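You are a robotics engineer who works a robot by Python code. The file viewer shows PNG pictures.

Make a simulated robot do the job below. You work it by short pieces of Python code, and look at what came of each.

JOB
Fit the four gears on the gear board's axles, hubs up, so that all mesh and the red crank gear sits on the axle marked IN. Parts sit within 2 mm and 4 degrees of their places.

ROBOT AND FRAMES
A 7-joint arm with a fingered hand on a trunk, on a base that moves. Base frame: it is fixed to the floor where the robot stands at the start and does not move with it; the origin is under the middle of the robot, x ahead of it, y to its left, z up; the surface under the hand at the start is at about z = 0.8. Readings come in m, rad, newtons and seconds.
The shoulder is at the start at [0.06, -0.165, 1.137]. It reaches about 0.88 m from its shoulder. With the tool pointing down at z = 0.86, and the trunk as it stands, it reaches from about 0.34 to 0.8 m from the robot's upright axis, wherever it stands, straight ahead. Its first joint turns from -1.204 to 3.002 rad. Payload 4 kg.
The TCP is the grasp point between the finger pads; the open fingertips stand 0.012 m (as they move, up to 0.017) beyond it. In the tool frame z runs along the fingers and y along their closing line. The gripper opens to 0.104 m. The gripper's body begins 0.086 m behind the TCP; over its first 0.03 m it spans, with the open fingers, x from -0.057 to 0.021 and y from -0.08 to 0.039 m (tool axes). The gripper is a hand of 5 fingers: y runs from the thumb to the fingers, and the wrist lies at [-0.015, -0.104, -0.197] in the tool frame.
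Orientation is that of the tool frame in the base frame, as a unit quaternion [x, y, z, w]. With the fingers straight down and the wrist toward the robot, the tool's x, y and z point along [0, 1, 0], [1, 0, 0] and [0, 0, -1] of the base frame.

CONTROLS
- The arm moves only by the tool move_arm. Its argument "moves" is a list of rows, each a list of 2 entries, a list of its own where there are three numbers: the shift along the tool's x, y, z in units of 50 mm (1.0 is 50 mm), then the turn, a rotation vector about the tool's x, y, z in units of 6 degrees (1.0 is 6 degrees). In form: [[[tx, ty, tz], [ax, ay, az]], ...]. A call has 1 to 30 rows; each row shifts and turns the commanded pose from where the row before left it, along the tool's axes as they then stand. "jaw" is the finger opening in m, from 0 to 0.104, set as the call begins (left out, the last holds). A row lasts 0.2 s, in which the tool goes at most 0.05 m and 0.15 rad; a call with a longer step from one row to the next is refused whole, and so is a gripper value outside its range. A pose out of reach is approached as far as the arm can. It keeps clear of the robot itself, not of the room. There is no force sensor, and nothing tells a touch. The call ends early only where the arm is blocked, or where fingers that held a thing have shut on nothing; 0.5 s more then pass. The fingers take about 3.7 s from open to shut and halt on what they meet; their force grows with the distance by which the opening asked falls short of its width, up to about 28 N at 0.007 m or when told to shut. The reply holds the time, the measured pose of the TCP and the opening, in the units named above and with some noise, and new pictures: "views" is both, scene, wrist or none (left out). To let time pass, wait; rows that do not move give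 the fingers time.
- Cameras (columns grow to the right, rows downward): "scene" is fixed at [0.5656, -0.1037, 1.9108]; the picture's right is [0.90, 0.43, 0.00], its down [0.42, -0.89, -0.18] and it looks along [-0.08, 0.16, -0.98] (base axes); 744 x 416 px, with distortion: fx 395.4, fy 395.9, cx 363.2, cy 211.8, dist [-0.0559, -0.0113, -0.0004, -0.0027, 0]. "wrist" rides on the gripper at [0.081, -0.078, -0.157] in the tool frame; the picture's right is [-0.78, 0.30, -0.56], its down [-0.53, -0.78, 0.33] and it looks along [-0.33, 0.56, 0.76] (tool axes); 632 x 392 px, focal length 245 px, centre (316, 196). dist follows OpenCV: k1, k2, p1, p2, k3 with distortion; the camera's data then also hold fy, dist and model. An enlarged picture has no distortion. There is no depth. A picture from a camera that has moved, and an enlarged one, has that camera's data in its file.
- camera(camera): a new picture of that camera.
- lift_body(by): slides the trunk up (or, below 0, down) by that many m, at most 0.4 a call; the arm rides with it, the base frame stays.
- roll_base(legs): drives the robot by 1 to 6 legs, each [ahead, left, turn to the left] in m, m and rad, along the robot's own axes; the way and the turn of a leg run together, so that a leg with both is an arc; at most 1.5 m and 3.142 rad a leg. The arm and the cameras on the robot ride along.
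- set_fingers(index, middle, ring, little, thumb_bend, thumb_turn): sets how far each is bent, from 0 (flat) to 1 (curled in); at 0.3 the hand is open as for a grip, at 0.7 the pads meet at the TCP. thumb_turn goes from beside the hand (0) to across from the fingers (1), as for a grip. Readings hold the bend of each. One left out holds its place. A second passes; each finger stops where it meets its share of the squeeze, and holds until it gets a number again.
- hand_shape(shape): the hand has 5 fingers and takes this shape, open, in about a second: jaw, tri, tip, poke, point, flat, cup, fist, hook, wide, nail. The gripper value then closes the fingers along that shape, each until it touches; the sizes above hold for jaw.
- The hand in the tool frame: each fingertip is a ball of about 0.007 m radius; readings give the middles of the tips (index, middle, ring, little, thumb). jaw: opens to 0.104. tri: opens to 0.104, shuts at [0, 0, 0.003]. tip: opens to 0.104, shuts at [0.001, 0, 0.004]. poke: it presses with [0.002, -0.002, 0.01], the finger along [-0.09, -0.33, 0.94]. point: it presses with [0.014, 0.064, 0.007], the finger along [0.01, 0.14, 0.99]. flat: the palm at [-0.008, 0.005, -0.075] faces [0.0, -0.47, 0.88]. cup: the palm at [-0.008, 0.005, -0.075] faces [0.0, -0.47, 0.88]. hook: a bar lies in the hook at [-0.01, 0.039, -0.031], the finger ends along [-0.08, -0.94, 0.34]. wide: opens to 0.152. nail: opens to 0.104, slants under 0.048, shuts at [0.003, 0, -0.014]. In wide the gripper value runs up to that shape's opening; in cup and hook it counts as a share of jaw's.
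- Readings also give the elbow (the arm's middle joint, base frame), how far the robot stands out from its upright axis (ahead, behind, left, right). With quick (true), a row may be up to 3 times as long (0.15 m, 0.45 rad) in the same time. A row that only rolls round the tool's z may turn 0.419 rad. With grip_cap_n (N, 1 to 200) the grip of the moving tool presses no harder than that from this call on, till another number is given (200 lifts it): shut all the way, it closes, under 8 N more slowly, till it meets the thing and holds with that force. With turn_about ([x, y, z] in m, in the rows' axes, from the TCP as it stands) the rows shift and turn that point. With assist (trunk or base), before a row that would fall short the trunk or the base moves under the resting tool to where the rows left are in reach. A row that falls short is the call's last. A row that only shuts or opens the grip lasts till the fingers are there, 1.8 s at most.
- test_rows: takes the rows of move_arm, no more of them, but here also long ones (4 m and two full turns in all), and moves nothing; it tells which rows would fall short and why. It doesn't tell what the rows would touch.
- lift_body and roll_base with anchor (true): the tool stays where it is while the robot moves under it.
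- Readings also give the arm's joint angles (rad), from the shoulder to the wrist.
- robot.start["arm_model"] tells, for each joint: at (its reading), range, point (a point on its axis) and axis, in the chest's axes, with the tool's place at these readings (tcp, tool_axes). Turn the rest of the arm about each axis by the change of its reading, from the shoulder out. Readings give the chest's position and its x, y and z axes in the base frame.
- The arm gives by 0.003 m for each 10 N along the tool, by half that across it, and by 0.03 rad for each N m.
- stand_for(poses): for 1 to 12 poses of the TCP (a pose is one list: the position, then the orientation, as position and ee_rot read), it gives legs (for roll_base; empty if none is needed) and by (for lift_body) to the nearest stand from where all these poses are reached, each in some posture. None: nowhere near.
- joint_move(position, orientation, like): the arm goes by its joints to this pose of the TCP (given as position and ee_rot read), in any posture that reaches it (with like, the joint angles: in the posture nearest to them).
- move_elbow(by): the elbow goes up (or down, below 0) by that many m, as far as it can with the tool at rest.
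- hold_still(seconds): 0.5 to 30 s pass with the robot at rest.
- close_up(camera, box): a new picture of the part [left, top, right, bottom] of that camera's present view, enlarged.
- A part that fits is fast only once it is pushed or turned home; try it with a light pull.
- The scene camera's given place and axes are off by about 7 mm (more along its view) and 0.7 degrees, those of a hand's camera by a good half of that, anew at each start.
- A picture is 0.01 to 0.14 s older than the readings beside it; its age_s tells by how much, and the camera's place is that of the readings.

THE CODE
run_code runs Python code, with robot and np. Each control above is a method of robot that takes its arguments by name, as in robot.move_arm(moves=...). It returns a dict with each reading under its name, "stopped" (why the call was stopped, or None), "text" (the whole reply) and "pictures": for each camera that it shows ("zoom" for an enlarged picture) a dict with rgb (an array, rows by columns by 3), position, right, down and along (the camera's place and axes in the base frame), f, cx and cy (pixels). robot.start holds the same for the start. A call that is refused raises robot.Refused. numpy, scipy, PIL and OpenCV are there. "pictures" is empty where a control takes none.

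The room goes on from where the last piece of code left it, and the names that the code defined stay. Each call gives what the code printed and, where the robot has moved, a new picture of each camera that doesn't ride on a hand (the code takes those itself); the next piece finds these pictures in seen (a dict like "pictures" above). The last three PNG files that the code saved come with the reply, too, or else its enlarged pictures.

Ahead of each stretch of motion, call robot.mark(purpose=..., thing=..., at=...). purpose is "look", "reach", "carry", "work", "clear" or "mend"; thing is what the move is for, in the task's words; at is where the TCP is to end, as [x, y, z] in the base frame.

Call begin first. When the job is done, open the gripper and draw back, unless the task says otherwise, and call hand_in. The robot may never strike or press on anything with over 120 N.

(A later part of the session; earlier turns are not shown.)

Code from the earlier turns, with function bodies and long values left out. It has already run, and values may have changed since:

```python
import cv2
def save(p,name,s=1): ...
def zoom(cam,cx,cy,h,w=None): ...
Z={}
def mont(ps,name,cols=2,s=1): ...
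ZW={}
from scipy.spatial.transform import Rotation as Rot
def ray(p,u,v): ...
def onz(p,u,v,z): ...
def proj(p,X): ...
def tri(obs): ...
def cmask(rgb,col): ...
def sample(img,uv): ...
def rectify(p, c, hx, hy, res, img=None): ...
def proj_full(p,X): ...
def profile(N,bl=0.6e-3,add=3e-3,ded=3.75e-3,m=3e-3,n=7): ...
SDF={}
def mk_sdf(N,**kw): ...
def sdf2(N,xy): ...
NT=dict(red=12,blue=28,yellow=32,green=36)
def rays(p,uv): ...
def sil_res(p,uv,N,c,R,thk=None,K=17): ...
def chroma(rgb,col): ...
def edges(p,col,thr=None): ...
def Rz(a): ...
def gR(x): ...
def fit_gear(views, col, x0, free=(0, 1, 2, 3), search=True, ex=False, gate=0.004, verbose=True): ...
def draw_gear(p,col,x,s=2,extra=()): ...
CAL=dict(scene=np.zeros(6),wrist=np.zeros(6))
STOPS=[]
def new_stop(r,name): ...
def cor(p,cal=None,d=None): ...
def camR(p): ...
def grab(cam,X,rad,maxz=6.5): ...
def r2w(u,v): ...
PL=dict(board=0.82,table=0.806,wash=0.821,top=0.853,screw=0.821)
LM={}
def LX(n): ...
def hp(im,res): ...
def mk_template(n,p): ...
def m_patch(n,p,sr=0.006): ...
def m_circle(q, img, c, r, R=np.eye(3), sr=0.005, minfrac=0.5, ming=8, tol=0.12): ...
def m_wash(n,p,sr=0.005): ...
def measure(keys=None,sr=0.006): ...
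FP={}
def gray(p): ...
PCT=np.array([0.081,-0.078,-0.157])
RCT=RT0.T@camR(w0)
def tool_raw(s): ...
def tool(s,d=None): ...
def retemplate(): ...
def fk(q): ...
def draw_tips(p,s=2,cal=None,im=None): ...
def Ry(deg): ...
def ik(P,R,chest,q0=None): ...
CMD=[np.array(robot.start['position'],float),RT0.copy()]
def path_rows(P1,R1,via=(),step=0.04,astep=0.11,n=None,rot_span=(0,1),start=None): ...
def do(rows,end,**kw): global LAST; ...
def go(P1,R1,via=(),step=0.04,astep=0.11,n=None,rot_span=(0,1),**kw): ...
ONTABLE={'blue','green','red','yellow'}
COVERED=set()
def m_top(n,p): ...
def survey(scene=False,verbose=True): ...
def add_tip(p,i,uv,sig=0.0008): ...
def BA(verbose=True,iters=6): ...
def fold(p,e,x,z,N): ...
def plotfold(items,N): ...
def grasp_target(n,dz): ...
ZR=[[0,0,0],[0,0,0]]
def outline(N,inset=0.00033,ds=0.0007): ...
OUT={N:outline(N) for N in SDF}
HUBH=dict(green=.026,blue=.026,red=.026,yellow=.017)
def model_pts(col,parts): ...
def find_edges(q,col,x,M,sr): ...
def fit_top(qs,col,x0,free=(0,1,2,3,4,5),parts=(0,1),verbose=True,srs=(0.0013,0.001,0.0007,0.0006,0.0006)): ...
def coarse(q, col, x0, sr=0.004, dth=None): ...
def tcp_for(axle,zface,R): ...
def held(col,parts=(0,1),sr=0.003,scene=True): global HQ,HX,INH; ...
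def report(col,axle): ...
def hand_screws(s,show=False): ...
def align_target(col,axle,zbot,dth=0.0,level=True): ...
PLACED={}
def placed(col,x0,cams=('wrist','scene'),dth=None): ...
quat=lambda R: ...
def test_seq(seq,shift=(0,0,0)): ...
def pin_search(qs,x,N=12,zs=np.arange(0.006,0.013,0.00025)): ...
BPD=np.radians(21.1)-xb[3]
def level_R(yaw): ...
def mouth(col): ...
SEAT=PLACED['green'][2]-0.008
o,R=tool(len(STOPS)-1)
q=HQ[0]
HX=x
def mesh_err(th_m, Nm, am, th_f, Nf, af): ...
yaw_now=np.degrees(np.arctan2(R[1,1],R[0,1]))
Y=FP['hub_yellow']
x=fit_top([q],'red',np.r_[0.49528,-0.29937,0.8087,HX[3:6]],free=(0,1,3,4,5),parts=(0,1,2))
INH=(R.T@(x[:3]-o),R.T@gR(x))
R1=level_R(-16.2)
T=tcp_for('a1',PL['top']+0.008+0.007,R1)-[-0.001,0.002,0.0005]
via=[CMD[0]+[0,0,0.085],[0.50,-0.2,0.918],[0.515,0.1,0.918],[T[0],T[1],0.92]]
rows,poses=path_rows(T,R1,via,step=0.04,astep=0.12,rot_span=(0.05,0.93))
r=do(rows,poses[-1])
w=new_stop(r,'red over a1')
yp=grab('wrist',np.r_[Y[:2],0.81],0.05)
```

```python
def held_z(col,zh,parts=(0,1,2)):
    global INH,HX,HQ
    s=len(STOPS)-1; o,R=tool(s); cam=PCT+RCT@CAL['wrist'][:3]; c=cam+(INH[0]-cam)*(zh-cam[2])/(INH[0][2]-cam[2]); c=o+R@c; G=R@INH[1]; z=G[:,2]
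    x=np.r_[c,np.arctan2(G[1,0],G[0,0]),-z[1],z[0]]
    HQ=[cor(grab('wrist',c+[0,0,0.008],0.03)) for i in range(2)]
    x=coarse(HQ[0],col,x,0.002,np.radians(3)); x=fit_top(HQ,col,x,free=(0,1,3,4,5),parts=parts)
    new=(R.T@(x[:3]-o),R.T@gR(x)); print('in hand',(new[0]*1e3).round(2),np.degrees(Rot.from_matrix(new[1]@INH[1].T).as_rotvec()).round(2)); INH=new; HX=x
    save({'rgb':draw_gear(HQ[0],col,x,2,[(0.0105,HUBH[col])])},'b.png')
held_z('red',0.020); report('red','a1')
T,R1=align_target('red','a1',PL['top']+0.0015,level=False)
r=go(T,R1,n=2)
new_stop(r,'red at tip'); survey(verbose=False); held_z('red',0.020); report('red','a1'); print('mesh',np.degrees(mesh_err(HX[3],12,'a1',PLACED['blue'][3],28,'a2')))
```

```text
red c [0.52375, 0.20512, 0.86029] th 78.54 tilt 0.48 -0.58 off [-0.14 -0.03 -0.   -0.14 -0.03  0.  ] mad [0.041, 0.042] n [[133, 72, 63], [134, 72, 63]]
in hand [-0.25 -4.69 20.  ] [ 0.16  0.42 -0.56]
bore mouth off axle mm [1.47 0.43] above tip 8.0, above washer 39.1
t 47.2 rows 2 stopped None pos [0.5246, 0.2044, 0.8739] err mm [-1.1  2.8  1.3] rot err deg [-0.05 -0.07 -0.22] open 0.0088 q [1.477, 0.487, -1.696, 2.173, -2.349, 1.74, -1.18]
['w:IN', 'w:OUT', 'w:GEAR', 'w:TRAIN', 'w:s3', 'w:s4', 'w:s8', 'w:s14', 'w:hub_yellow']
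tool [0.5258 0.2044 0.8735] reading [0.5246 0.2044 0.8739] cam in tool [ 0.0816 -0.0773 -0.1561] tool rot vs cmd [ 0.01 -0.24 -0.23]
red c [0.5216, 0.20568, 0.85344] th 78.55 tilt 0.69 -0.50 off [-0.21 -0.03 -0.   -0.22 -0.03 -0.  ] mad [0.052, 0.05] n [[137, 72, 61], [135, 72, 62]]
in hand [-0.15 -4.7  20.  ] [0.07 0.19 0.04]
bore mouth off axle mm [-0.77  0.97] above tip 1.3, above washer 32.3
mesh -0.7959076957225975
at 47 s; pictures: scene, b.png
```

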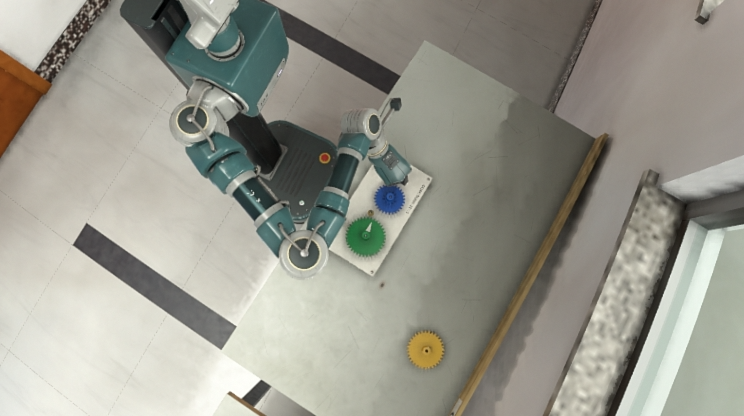

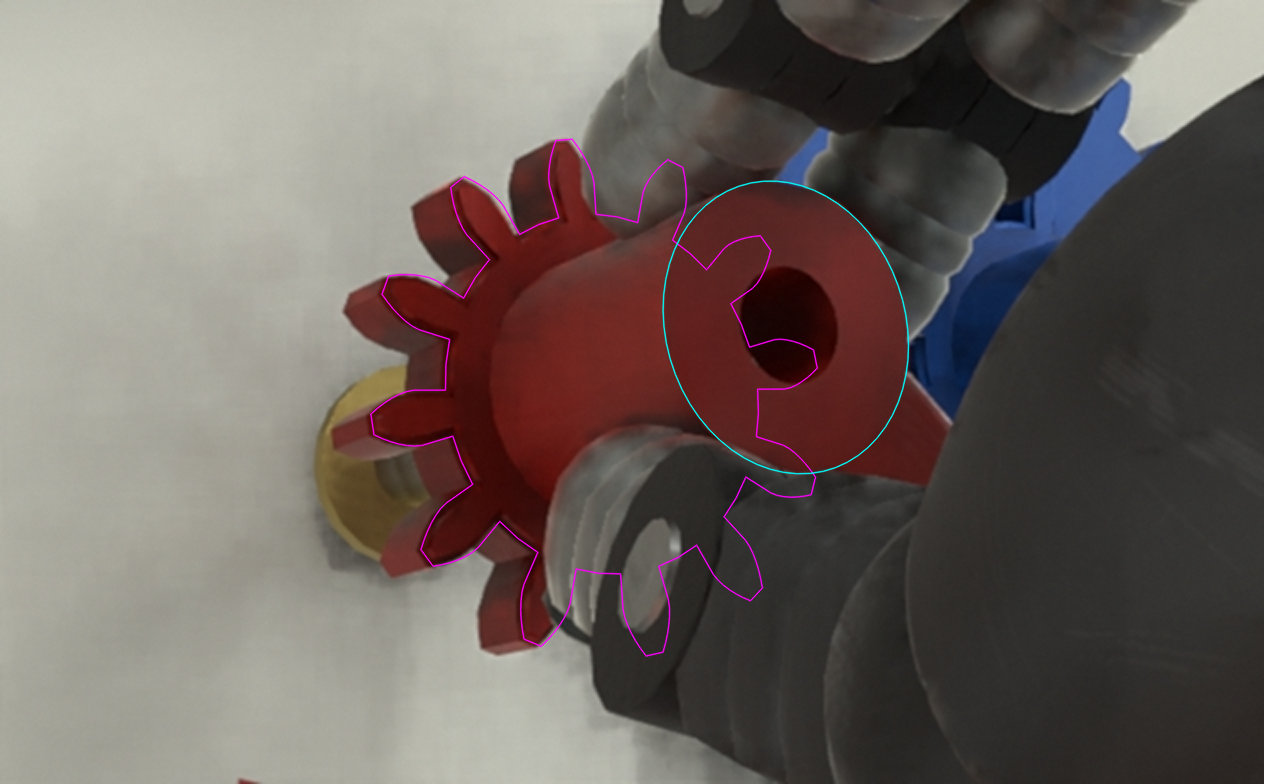

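```python
HX[4:6]*=0.7
T,R1=align_target('red','a1',PL['top']-0.008,dth=np.radians(-1.5))
r=go(T,R1,[[T[0],T[1],CMD[0][2]-0.0005]],n=4,rot_span=(0.2,1))
new_stop(r,'red started'); survey(verbose=False); held_z('red',0.020); report('red','a1')
def see_scene(col):
    q=cor(grab('scene',PLACED[col][:3],NT[col]*0.0015+0.006)); x=PLACED[col].copy()
    PLACED[col]=fit_top([q],col,coarse(q,col,x,0.0005),free=(0,1,3)); return q
see_scene('blue'); print('mesh',np.degrees(mesh_err(HX[3],12,'a1',PLACED['blue'][3],28,'a2')),r['fingertips'])
```

```text
t 48.6 rows 4 stopped None pos [0.5248, 0.2024, 0.8655] err mm [-1.8  1.6  2.3] rot err deg [ 0.06 -0.13 -0.12] open 0.0088 q [1.461, 0.478, -1.71, 2.157, -2.358, 1.751, -1.161]
['w:IN', 'w:OUT', 'w:GEAR', 'w:TRAIN', 'w:s3', 'w:s4', 'w:s8', 'w:s14', 'w:hub_yellow']
tool [0.5258 0.2025 0.8641] reading [0.5248 0.2024 0.8655] cam in tool [ 0.0817 -0.0774 -0.1545] tool rot vs cmd [-0.06 -0.27 -0.19]
red c [0.52199, 0.20417, 0.84408] th 76.57 tilt 1.90 -1.31 off [-0.15 -0.03  0.01 -0.15 -0.03  0.01] mad [0.047, 0.048] n [[124, 72, 63], [125, 72, 63]]
in hand [ 0.45 -4.41 20.  ] [-0.52  2.01  0.54]
bore mouth off axle mm [-0.23 -0.36] above tip -8.1, above washer 23.0
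blue c [0.54034, 0.14709, 0.82255] th 10.99 tilt 0.00 0.00 off [-0.06 -0.06  0.  ] mad [0.164] n [[520, 72]]
mesh 1.2208194287059415 [[0.009, 0.0067, 0.0039], [-0.0084, 0.0082, 0.0042], [-0.0245, -0.0054, -0.0637], [-0.0373, -0.0054, -0.0707], [-0.0003, -0.019, 0.0031]]
at 49 s; pictures: scene, b.png
```

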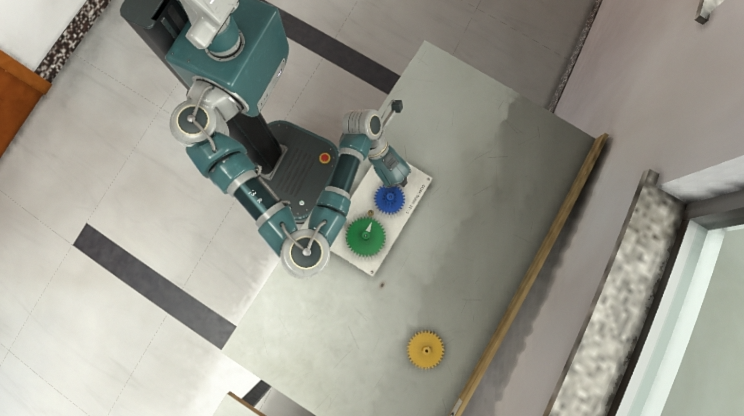

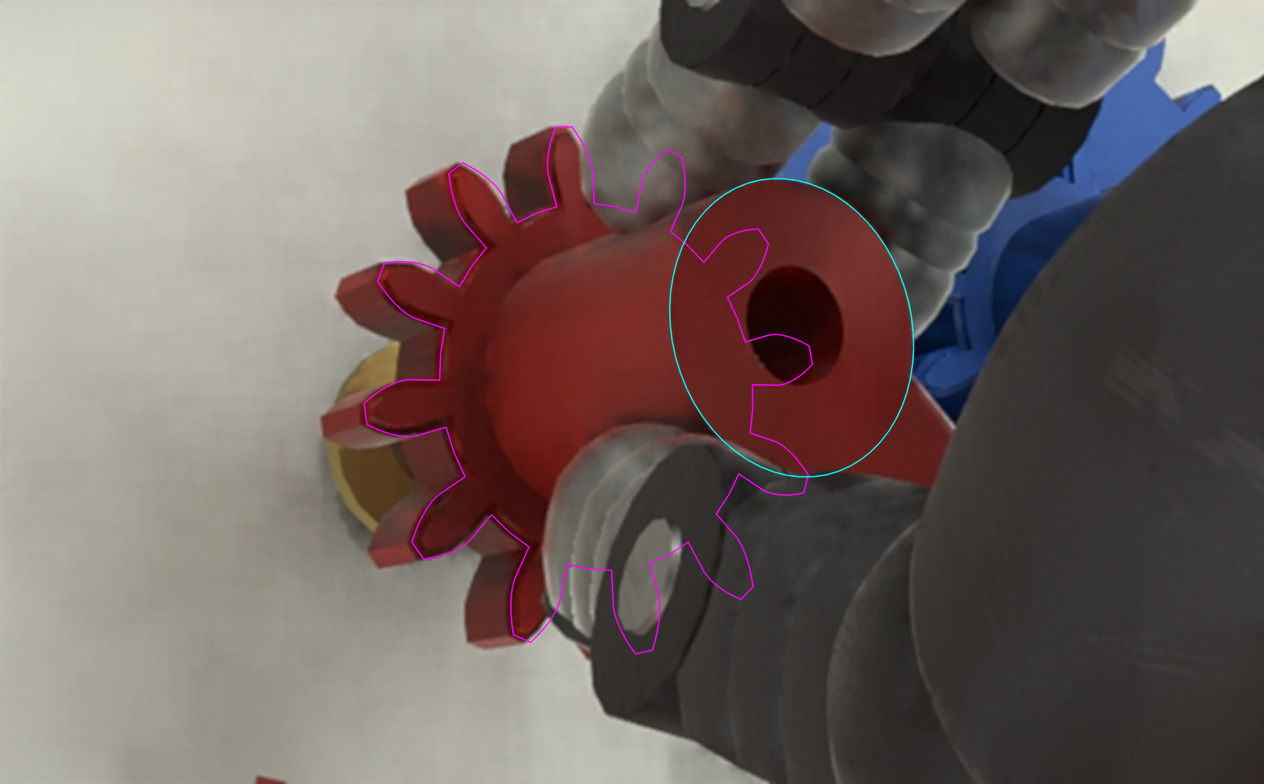

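```python
T=CMD[0]+np.array([0.0006,0.001,-0.0222])
r=go(T,CMD[1],[[T[0],T[1],CMD[0][2]-0.004]],step=0.006)
new_stop(r,'red down'); survey(verbose=False); held_z('red',0.020); report('red','a1')
q=see_scene('blue'); print('mesh',np.degrees(mesh_err(HX[3],12,'a1',PLACED['blue'][3],28,'a2')),r['fingertips'])
yp=grab('wrist',np.r_[Y[:2],0.81],0.05); save(yp,'c.png',2)
```

```text
t 50.1 rows 6 stopped None pos [0.5252, 0.2028, 0.8428] err mm [-2.   1.   1.8] rot err deg [-0.   -0.04 -0.12] open 0.0088 q [1.428, 0.471, -1.747, 2.131, -2.407, 1.721, -1.15]
['w:IN', 'w:OUT', 'w:GEAR', 'w:s3', 'w:s8', 'w:s14', 'w:hub_yellow']
tool [0.5269 0.2032 0.842 ] reading [0.5252 0.2028 0.8428] cam in tool [ 0.0825 -0.0767 -0.1563] tool rot vs cmd [-0.11 -0.22 -0.18]
red c [0.52274, 0.2044, 0.82191] th 76.94 tilt 0.33 0.13 off [-0.27 -0.05  0.01 -0.27 -0.05  0.01] mad [0.055, 0.056] n [[133, 72, 61], [131, 72, 60]]
in hand [-0.04 -4.65 20.  ] [ 0.85 -1.87 -0.39]
bore mouth off axle mm [ 0.18 -0.37] above tip -30.1, above washer 0.9
blue c [0.54047, 0.14707, 0.82255] th 10.98 tilt 0.00 0.00 off [-0.06 -0.06  0.  ] mad [0.158] n [[497, 72]]
mesh 0.8203794657301344 [[0.009, 0.0067, 0.0039], [-0.0084, 0.0082, 0.0042], [-0.0245, -0.0054, -0.0637], [-0.0373, -0.0054, -0.0707], [-0.0003, -0.019, 0.0031]]
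at 50 s; pictures: scene, b.png, c.png
```

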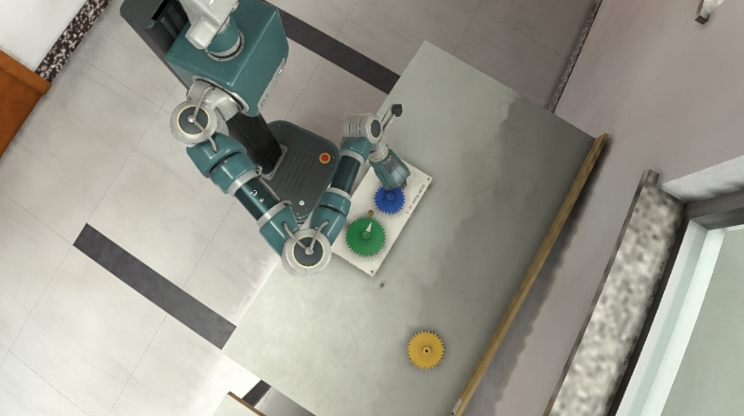

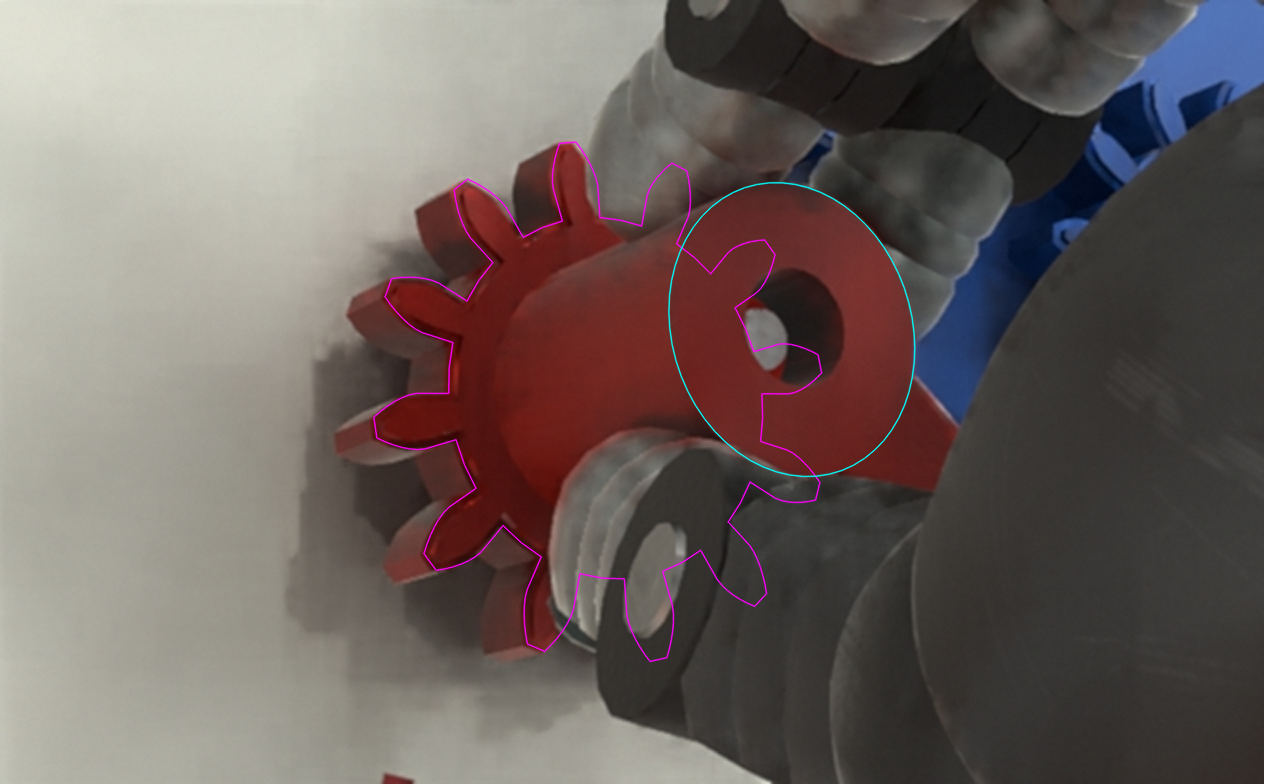

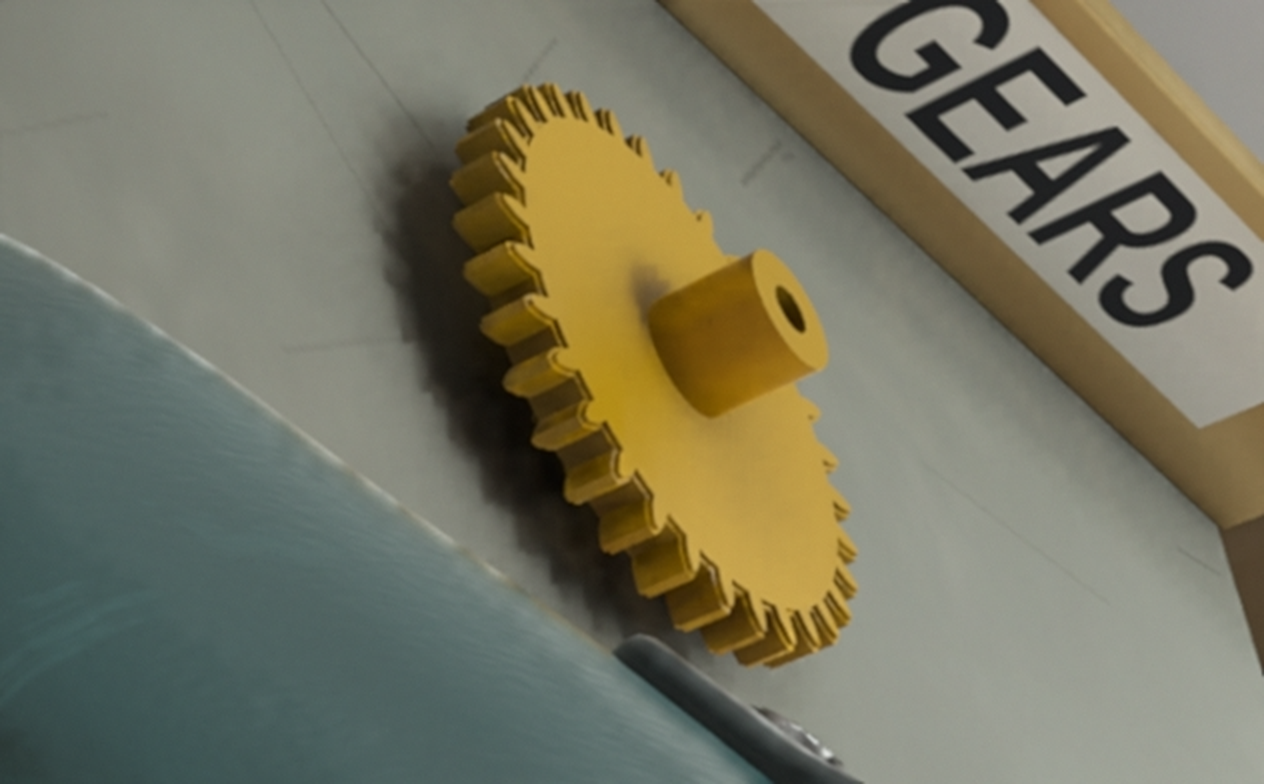

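```python
PLACED['red']=HX.copy(); COVERED.add('a1')
Y=FP['hub_yellow']; xy=np.r_[Y-[0,0,.016],np.radians(2.0),0,0]
xy=fit_top([cor(yp),cor(Z['yellow']),cor(ZW['yellow'])],'yellow',xy)
wf=cor(STOPS[-1]['w']); dcam=wf['position'][:2]-Y[:2]; azc=np.arctan2(dcam[1],dcam[0]); dcam/=np.linalg.norm(dcam); print('camera azimuth',np.degrees(azc))
c=proj(wf,np.r_[Y[:2]+0.017*dcam,PL['table']])[0]
ps=[zoom('wrist',c[0],c[1],16) for i in range(12)]
pa=dict(ps[0]); pa['rgb']=np.mean([np.asarray(p['rgb']).astype(np.float32) for p in ps],0); pa['cam']='wrist'; pa['stop']=len(STOPS)-1
im=cv2.resize(np.clip(255*(pa['rgb']/160)**0.6,0,255).astype(np.uint8),None,fx=2,fy=2,interpolation=cv2.INTER_CUBIC); save({'rgb':im},'a.png')
qa=cor(pa); im=im.copy()
for a in np.arange(70,180,5):
    for rr in(0.01755,):
        u=proj(qa,np.r_[xy[:2]+rr*np.array([np.cos(np.radians(a)),np.sin(np.radians(a))]),xy[2]-0.018])[0]*2
        cv2.circle(im,(int(u[0]),int(u[1])),2,(0,255,255),-1)
        if a%10==0: cv2.putText(im,str(a),(int(u[0])-70,int(u[1])+15),0,0.5,(0,255,255))
P=SDF[32][3]; cv2.polylines(im,[np.round(proj(qa,np.c_[P,np.full(len(P),-0.0076)]@gR(xy).T+xy[:3])*2).astype(np.int32)],True,(255,0,255))
save({'rgb':im},'b.png')
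```

```text
yellow c [0.80054, -0.18488, 0.81811] th 2.06 tilt -0.02 -0.02 off [-0.19  0.12  0.    0.12 -0.07  0.   -0.28  0.04  0.  ] mad [0.083, 0.204, 0.06] n [[602, 72], [672, 72], [512, 72]]
camera azimuth 124.02634548512899
at 50 s; pictures: a.png, b.png
```

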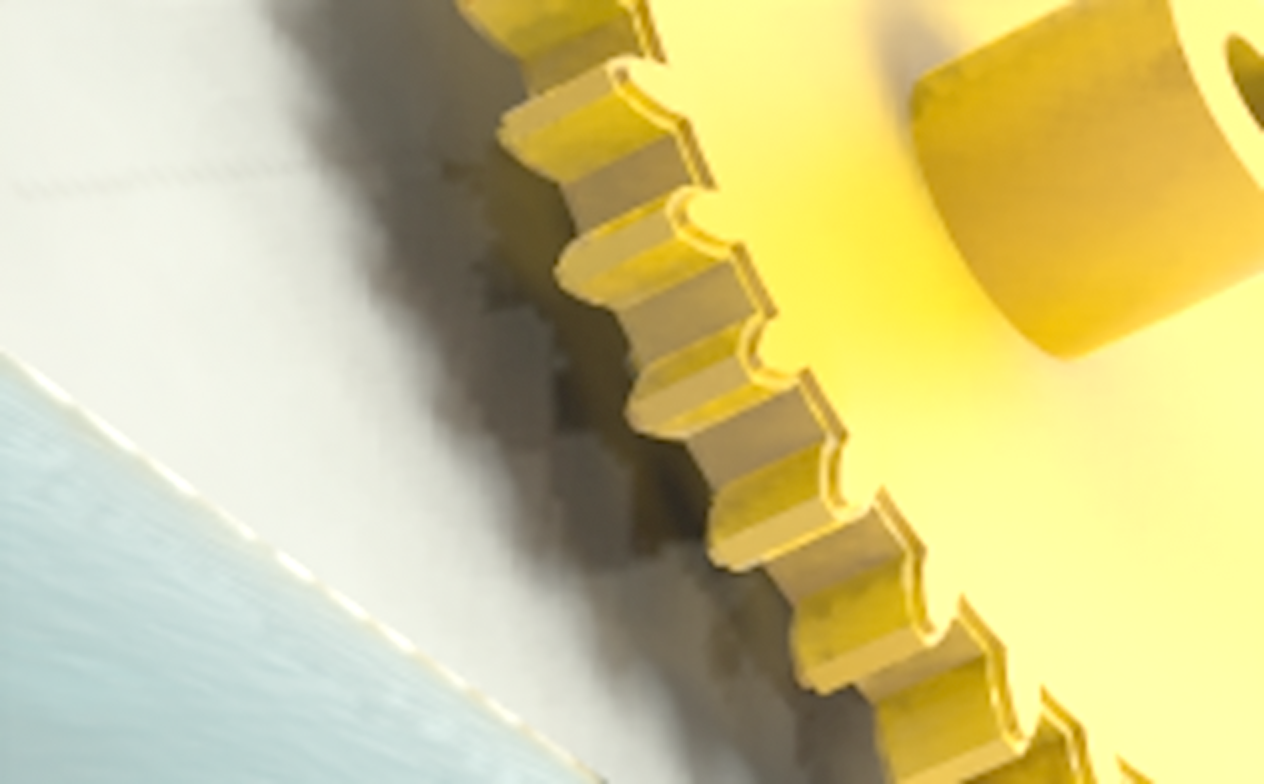

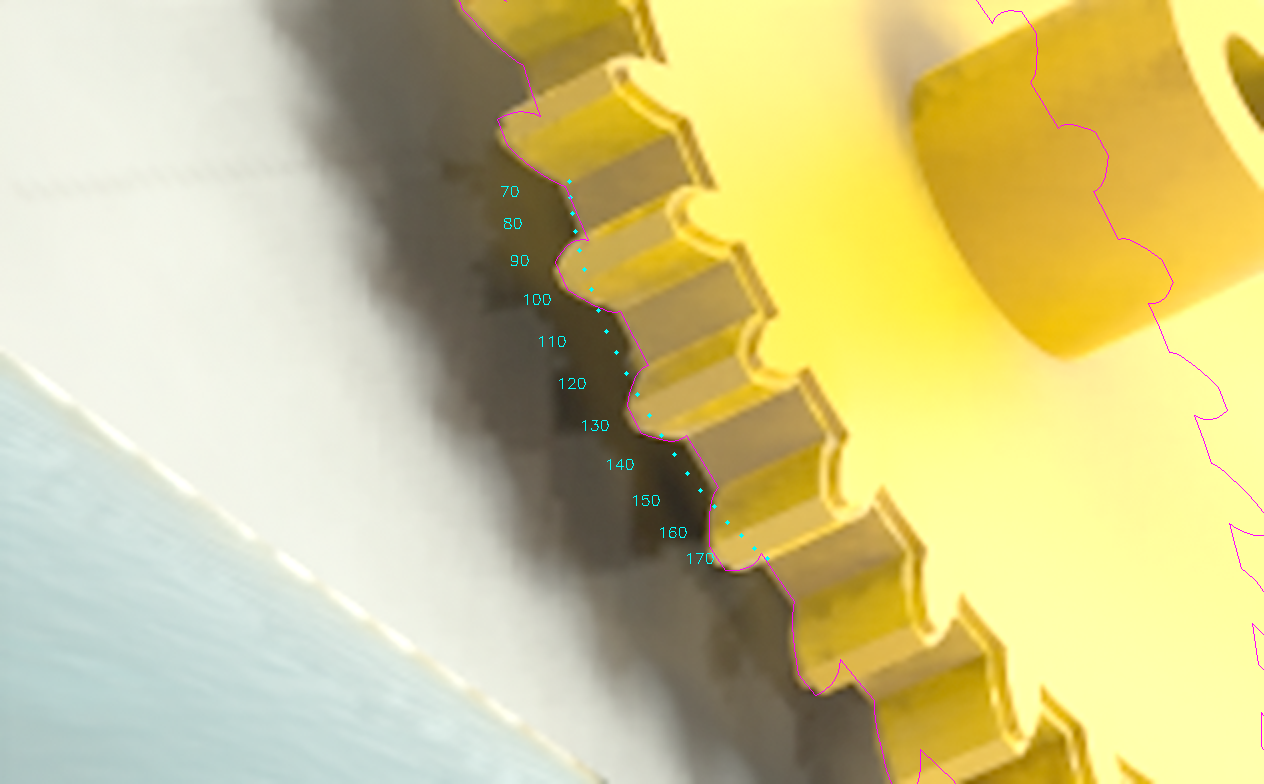

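```python
ps=[zoom('wrist',c[0]-1,c[1],8) for i in range(16)]
pb=dict(ps[0]); pb['rgb']=np.mean([np.asarray(p['rgb']).astype(np.float32) for p in ps],0); pb['cam']='wrist'; pb['stop']=len(STOPS)-1; qb_=cor(pb); print(pb['f'],pa['f'])
def strip(q):
    # view on the vertical plane through the pinion's near tip
    t=np.array([-dcam[1],dcam[0]]); U,V=np.meshgrid(np.arange(-0.02,0.02,0.00003),np.arange(0.004,-0.005,-0.00003))
    P=np.stack([xy[0]+dcam[0]*0.017+t[0]*U.ravel(),xy[1]+dcam[1]*0.017+t[1]*U.ravel(),xy[2]-0.018+V.ravel()],1)
    uv=proj(q,P).reshape(U.shape+(2,)).astype(np.float32)-0.5
    return cv2.remap(q['rgb'],uv[...,0],uv[...,1],cv2.INTER_CUBIC)
s_=strip(qb_); lo=np.percentile(s_,0.5); print(lo)
a=np.clip((s_-lo)*6,0,255); ch=s_[...,0]-s_[...,2]; b=np.repeat(np.clip(ch*8,0,255)[...,None],3,2)
mont([np.clip(s_*1.5,0,255),a,b],'a.png',1)
```

```text
3923.0 3923.0
3.8768065
at 50 s; pictures: a.png
```

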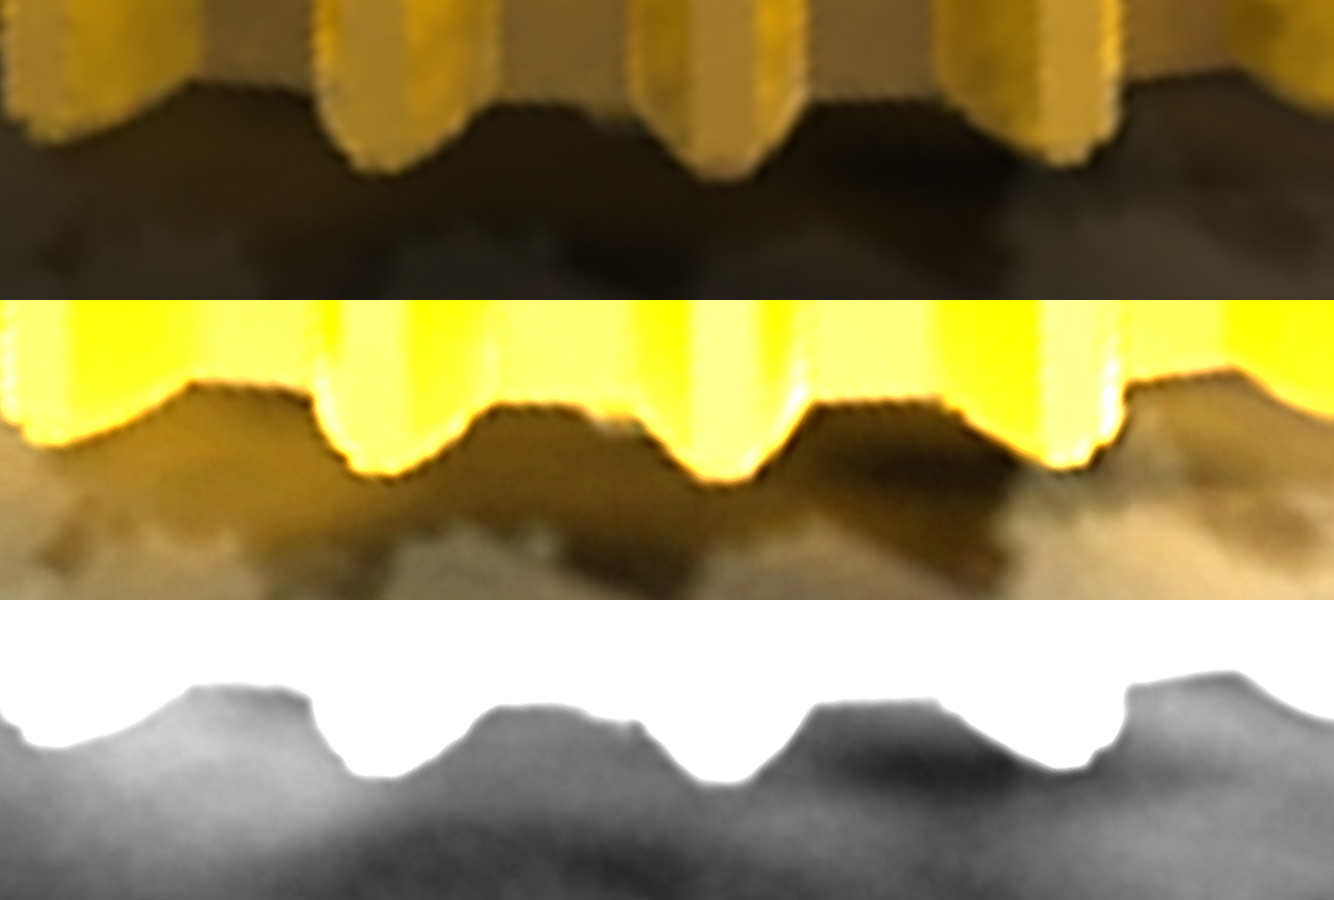

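```python
YPD=np.radians(120.7)-xy[3]
q1=see_scene('blue'); q2=see_scene('green')
bb=pin_search([q1],PLACED['blue'],zs=[0.010]); print(bb,np.degrees(PLACED['blue'][3]+BPD)%30)
xp=PLACED['blue'].copy(); xp[2]+=0.010; xp[3]+=BPD
save({'rgb':draw_gear(q1,'bp',xp,2)},'a.png')
def mesh2(th): return np.degrees(mesh_err(th,32,'a3',PLACED['blue'][3]+BPD,12,'a2')),np.degrees(mesh_err(th+YPD,10,'a3',PLACED['green'][3],36,'a4'))
for k in range(-1,8):
    d=k*11.25; d+=mesh2(xy[3]+np.radians(d))[0]; print('turn %.1f'%d,np.round(mesh2(xy[3]+np.radians(d)),1))
```

```text
blue c [0.54045, 0.14708, 0.82255] th 10.99 tilt 0.00 0.00 off [-0.06 -0.07  0.  ] mad [0.157] n [[497, 72]]
green c [0.52565, 0.02102, 0.82255] th 8.57 tilt -0.03 -0.05 off [-0.05 -0.01  0.  ] mad [0.191] n [[720, 72]]
[(np.float32(0.6987987), 0.01, np.float64(28.0)), (np.float32(0.68639266), 0.01, np.float64(28.500000000000004)), (np.float32(0.6815796), 0.01, np.float64(26.5)), (np.float32(0.6806986), 0.01, np.float64(26.0))] 27.14280178988708
turn -12.0 [-0.  -5.9]
turn -0.8 [ -0.  -17.1]
turn 10.5 [-0.   7.6]
turn 21.7 [-0.  -3.6]
turn 33.0 [ -0.  -14.9]
turn 44.2 [-0.   9.9]
turn 55.5 [-0.  -1.4]
turn 66.7 [  0.  -12.6]
turn 78.0 [ 0.  12.1]
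at 50 s; pictures: a.png
```

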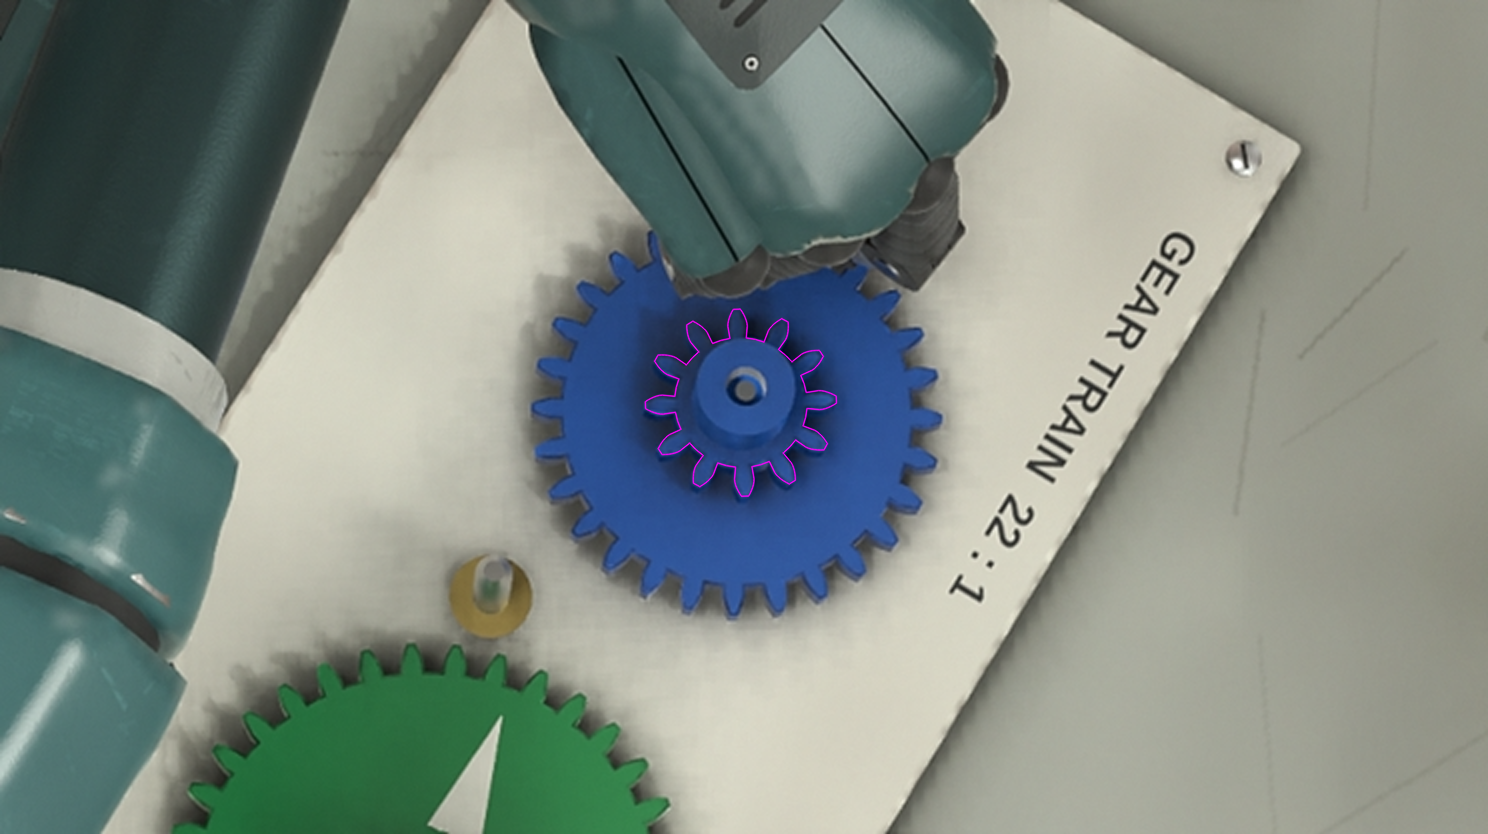

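```python
HUBT=np.array([-0.0003,0.001,0]); R1=Ry(-25); T=Y+[0,0,0.010]-R1@HUBT-[-0.001,0.001,0.002]
via=[CMD[0]+[0,0,0.095],CMD[0]+[0.06,-0.08,0.085],T+[-0.06,0.08,0.07],T+[-0.003,0.004,0.055]]
rows,poses=path_rows(T,R1,via,step=0.04,rot_span=(0.1,0.9)); print([p.round(3).tolist() for p,R in poses[:5]]); print(robot.test_rows(moves=rows)['text'])
robot.mark(purpose='clear',thing='red crank gear',at=(CMD[0]+[0,0,0.05]).tolist())
r=do([ZR],CMD,jaw=0.036)
robot.mark(purpose='reach',thing='yellow gear',at=[float(T[0]),float(T[1]),0.831])
r=do(rows,poses[-1],jaw=0.042)
w=new_stop(r,'over yellow'); survey(verbose=False)
o,R=tool(len(STOPS)-1); INH=(R.T@(xy[:3]-o),R.T@gR(xy)); held('yellow',scene=False)
q1=see_scene('blue'); PLACED['red'][2]=SEAT+0.008; PLACED['red'][4:]=0; q3=see_scene('red'); save({'rgb':q3['rgb']},'a.png',2)
ypre=cor(grab('wrist',Y,0.016)); ypre_x=HX.copy()
```

```text
[[0.527, 0.202, 0.853], [0.529, 0.199, 0.879], [0.54, 0.185, 0.912], [0.56, 0.157, 0.927], [0.582, 0.126, 0.928]]
every row is in reach
fingertips at the last pose, as now bent (base frame): [[0.808, -0.179, 0.839], [0.802, -0.195, 0.839], [0.782, -0.205, 0.908], [0.776, -0.215, 0.914], [0.781, -0.176, 0.84]]
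t 51.8 rows 1 stopped None pos [0.5255, 0.2029, 0.8425] err mm [-1.7  1.1  1.5] rot err deg [-0.   -0.04 -0.12] open 0.0368 q [1.428, 0.471, -1.747, 2.131, -2.409, 1.721, -1.15]
t 56.5 rows 17 stopped None pos [0.7987, -0.1866, 0.8438] err mm [-2.  -1.5  1.6] rot err deg [ 0.16 -0.04 -0.32] open 0.041 q [1.417, 0.778, -1.578, 0.932, -2.037, 0.902, -2.36]
['w:s11', 'w:hub_yellow']
tool [ 0.8001 -0.1864  0.8433] reading [ 0.7987 -0.1866  0.8438] cam in tool [ 0.0822 -0.0775 -0.1561] tool rot vs cmd [-0.04 -0.08 -0.35]
yellow c [0.80052, -0.18499, 0.81786] th 2.23 tilt 0.16 -0.21 off [-0.21  0.02  0.  ] mad [0.1] n [[449, 72]]
in hand [ 1.47 -0.32 25.43] change [-0.1   0.03  0.25] [-0.1   0.25 -0.17]
blue c [0.54036, 0.1471, 0.82255] th 10.97 tilt 0.00 0.00 off [-0.04 -0.06  0.  ] mad [0.146] n [[588, 72]]
red c [0.52271, 0.20424, 0.82255] th 76.90 tilt 0.00 0.00 off [0.34 0.11 0.  ] mad [0.076] n [[206, 72]]
at 56 s; pictures: scene, b.png, a.png
```

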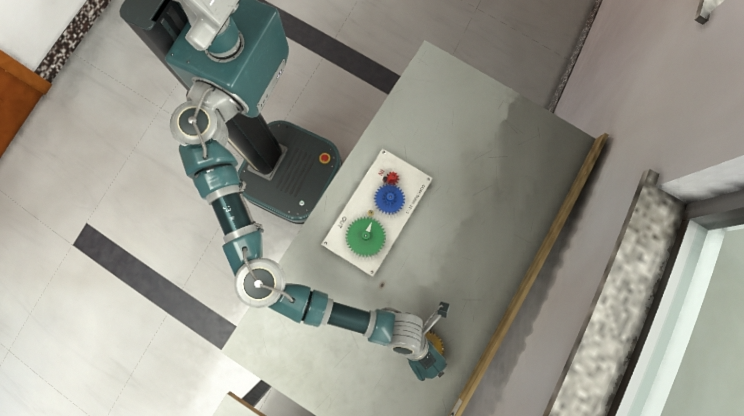

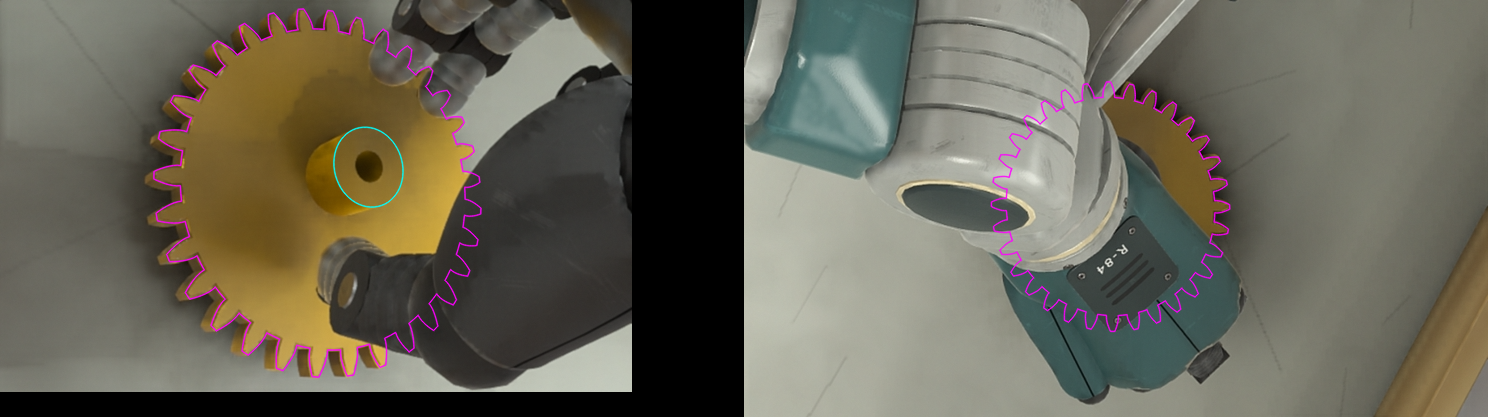

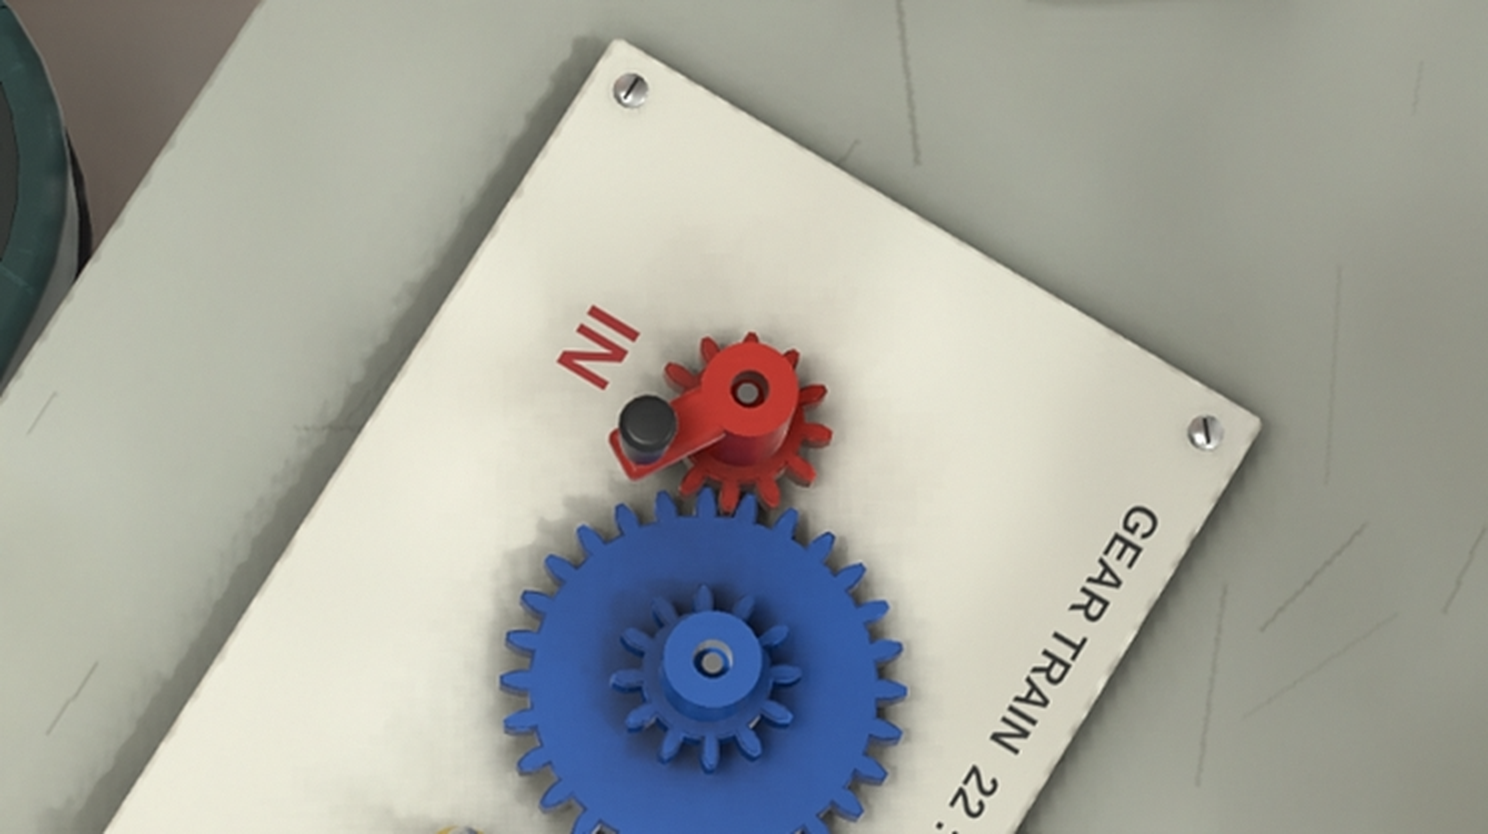

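```python
r=go(CMD[0]+CMD[1]@np.array([0.0016,0.0,0.0122]),CMD[1],step=0.008,jaw=0.029)
new_stop(r,'round yellow'); survey(verbose=False); INH=(np.array([0,0,0.0132]),INH[1]); held('yellow',scene=False)
if abs(INH[0][0])<0.0014 and abs(INH[0][1])<0.003 and 0.012<INH[0][2]<0.0146:
    r=do([ZR],CMD,jaw=0.0,grip_cap_n=12); print(r['fingertips'])
    ONTABLE.discard('yellow')
    new_stop(r,'yellow gripped'); survey(verbose=False); INH=(np.array([0,r['fingertips'][4][1]+0.0143,INH[0][2]]),INH[1]); held('yellow',scene=False,sr=0.004)
```

```text
t 57.4 rows 2 stopped None pos [0.799, -0.1822, 0.8307] err mm [-2.4  1.5  0.7] rot err deg [ 0.16 -0.04 -0.32] open 0.0288 q [1.396, 0.764, -1.583, 0.918, -2.046, 0.881, -2.346]
['w:s11', 'w:hub_yellow']
tool [ 0.8004 -0.1824  0.8312] reading [ 0.799  -0.1822  0.8307] cam in tool [ 0.0836 -0.0761 -0.1569] tool rot vs cmd [ 0.07 -0.15 -0.19]
yellow c [0.80043, -0.18389, 0.81913] th 2.30 tilt 0.32 -0.11 off [-0.24  0.03  0.  ] mad [0.084] n [[409, 72]]
in hand [-1.36  0.6  12.03] change [-1.36  0.6  -1.17] [ 0.18 -0.03  0.09]
t 59.0 rows 1 stopped None pos [0.7991, -0.1822, 0.8307] err mm [-2.3  1.5  0.7] rot err deg [ 0.16 -0.04 -0.32] open 0.0135 q [1.396, 0.764, -1.583, 0.918, -2.047, 0.881, -2.344]
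[[0.0092, 0.0117, 0.004], [-0.0083, 0.0132, 0.0034], [-0.0248, -0.0069, -0.0608], [-0.036, -0.0078, -0.0674], [-0.0001, -0.0149, 0.0026]]
['w:s11']
tool [ 0.8014 -0.1813  0.8316] reading [ 0.7991 -0.1822  0.8307] cam in tool [ 0.0836 -0.0762 -0.1569] tool rot vs cmd [-0.01 -0.08 -0.36]
yellow c [0.79983, -0.18121, 0.8195] th 4.86 tilt 1.08 -1.96 off [-0.38  0.1   0.  ] mad [0.102] n [[326, 29]]
in hand [-0.6  -1.49 12.05] change [-0.6  -0.89  0.03] [-1.42  1.55 -2.72]
at 59 s; pictures: scene, b.png
```

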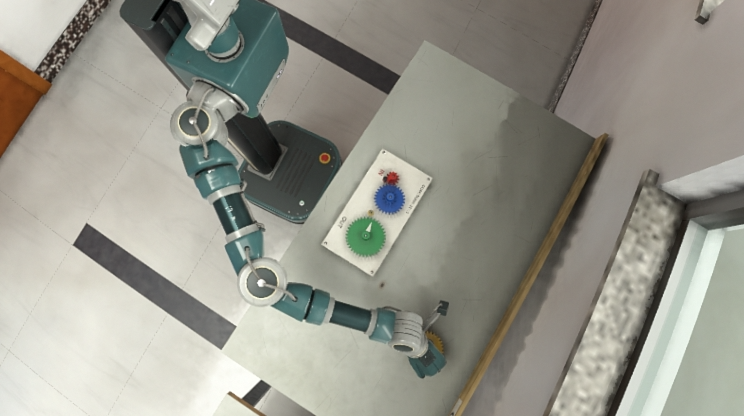

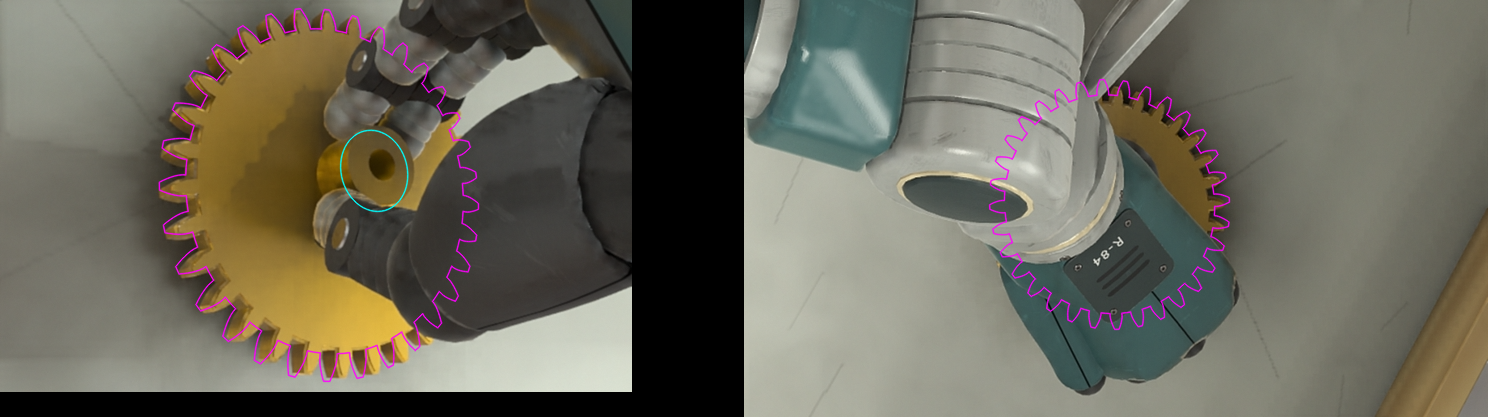

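```python
def held_y(scene=True):
    global INH,HX,HQ
    col='yellow'; s=len(STOPS)-1; o,R=tool(s); c=o+R@INH[0]; G=R@INH[1]; z=G[:,2]
    x=np.r_[c,np.arctan2(G[1,0],G[0,0]),-z[1],z[0]]
    HQ=[cor(grab('wrist',c,0.053)),cor(grab('scene',c,0.054))]; q=HQ[0]
    b=m_circle(q,-gray(q),c+z*0.016,0.00415,sr=0.004,minfrac=0.35,ming=6)
    if b: x[:3]=b[3]-z*0.016
    Q,n=OUT[32]; g=cv2.GaussianBlur(gray(q),(0,0),0.7); ch=chroma(q['rgb'],col); sc=[]; ths=x[3]+np.radians(np.arange(-5.5,5.6,0.25))
    for th in ths:
        x[3]=th; f=lambda im,d:sample(im,proj(q,x[:3]+np.c_[Q+d*n,np.zeros(len(Q))]@gR(x).T))
        sc.append(np.tanh((f(ch,-0.0006)-f(ch,0.0008))/15).mean())
    x[3]=ths[int(np.argmax(sc))]; print('bore',b is not None,'score',round(max(sc),2))
    x=fit_top(HQ[:1],col,x)
    if scene: x=fit_top(HQ,col,x)
    new=(R.T@(x[:3]-o),R.T@gR(x)); print('in hand',(new[0]*1e3).round(2),'change',((new[0]-INH[0])*1e3).round(2),np.degrees(Rot.from_matrix(new[1]@INH[1].T).as_rotvec()).round(2)); INH=new; HX=x
    mont([draw_gear(HQ[0],col,x,1,[(0.0105,HUBH[col])]),draw_gear(HQ[1],col,x,1)],'b.png')
o,R=tool(len(STOPS)-1); INH=(np.array([-0.001,0,0.0125]),R.T@Rz(xy[3])); held_y()
ypost=cor(grab('wrist',Y,0.016))
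mont([rectify(ypre,ypre_x[:3]+[0,0,.016],0.014,0.014,0.00005),rectify(ypost,HX[:3]+[0,0,.016],0.014,0.014,0.00005)],'a.png')
```

```text
bore True score 0.51
yellow c [0.80059, -0.18339, 0.81975] th 6.31 tilt 1.04 0.80 off [-0.23  0.05  0.  ] mad [0.099] n [[418, 72]]
yellow c [0.80069, -0.18371, 0.81925] th 6.41 tilt 0.99 0.61 off [-0.18  0.02  0.   -0.53  0.    0.  ] mad [0.107, 0.142] n [[419, 72], [165]]
in hand [-2.49  0.36 12.31] change [-1.49  0.36 -0.19] [ 0.96  0.68 -4.35]
at 59 s; pictures: b.png, a.png
```

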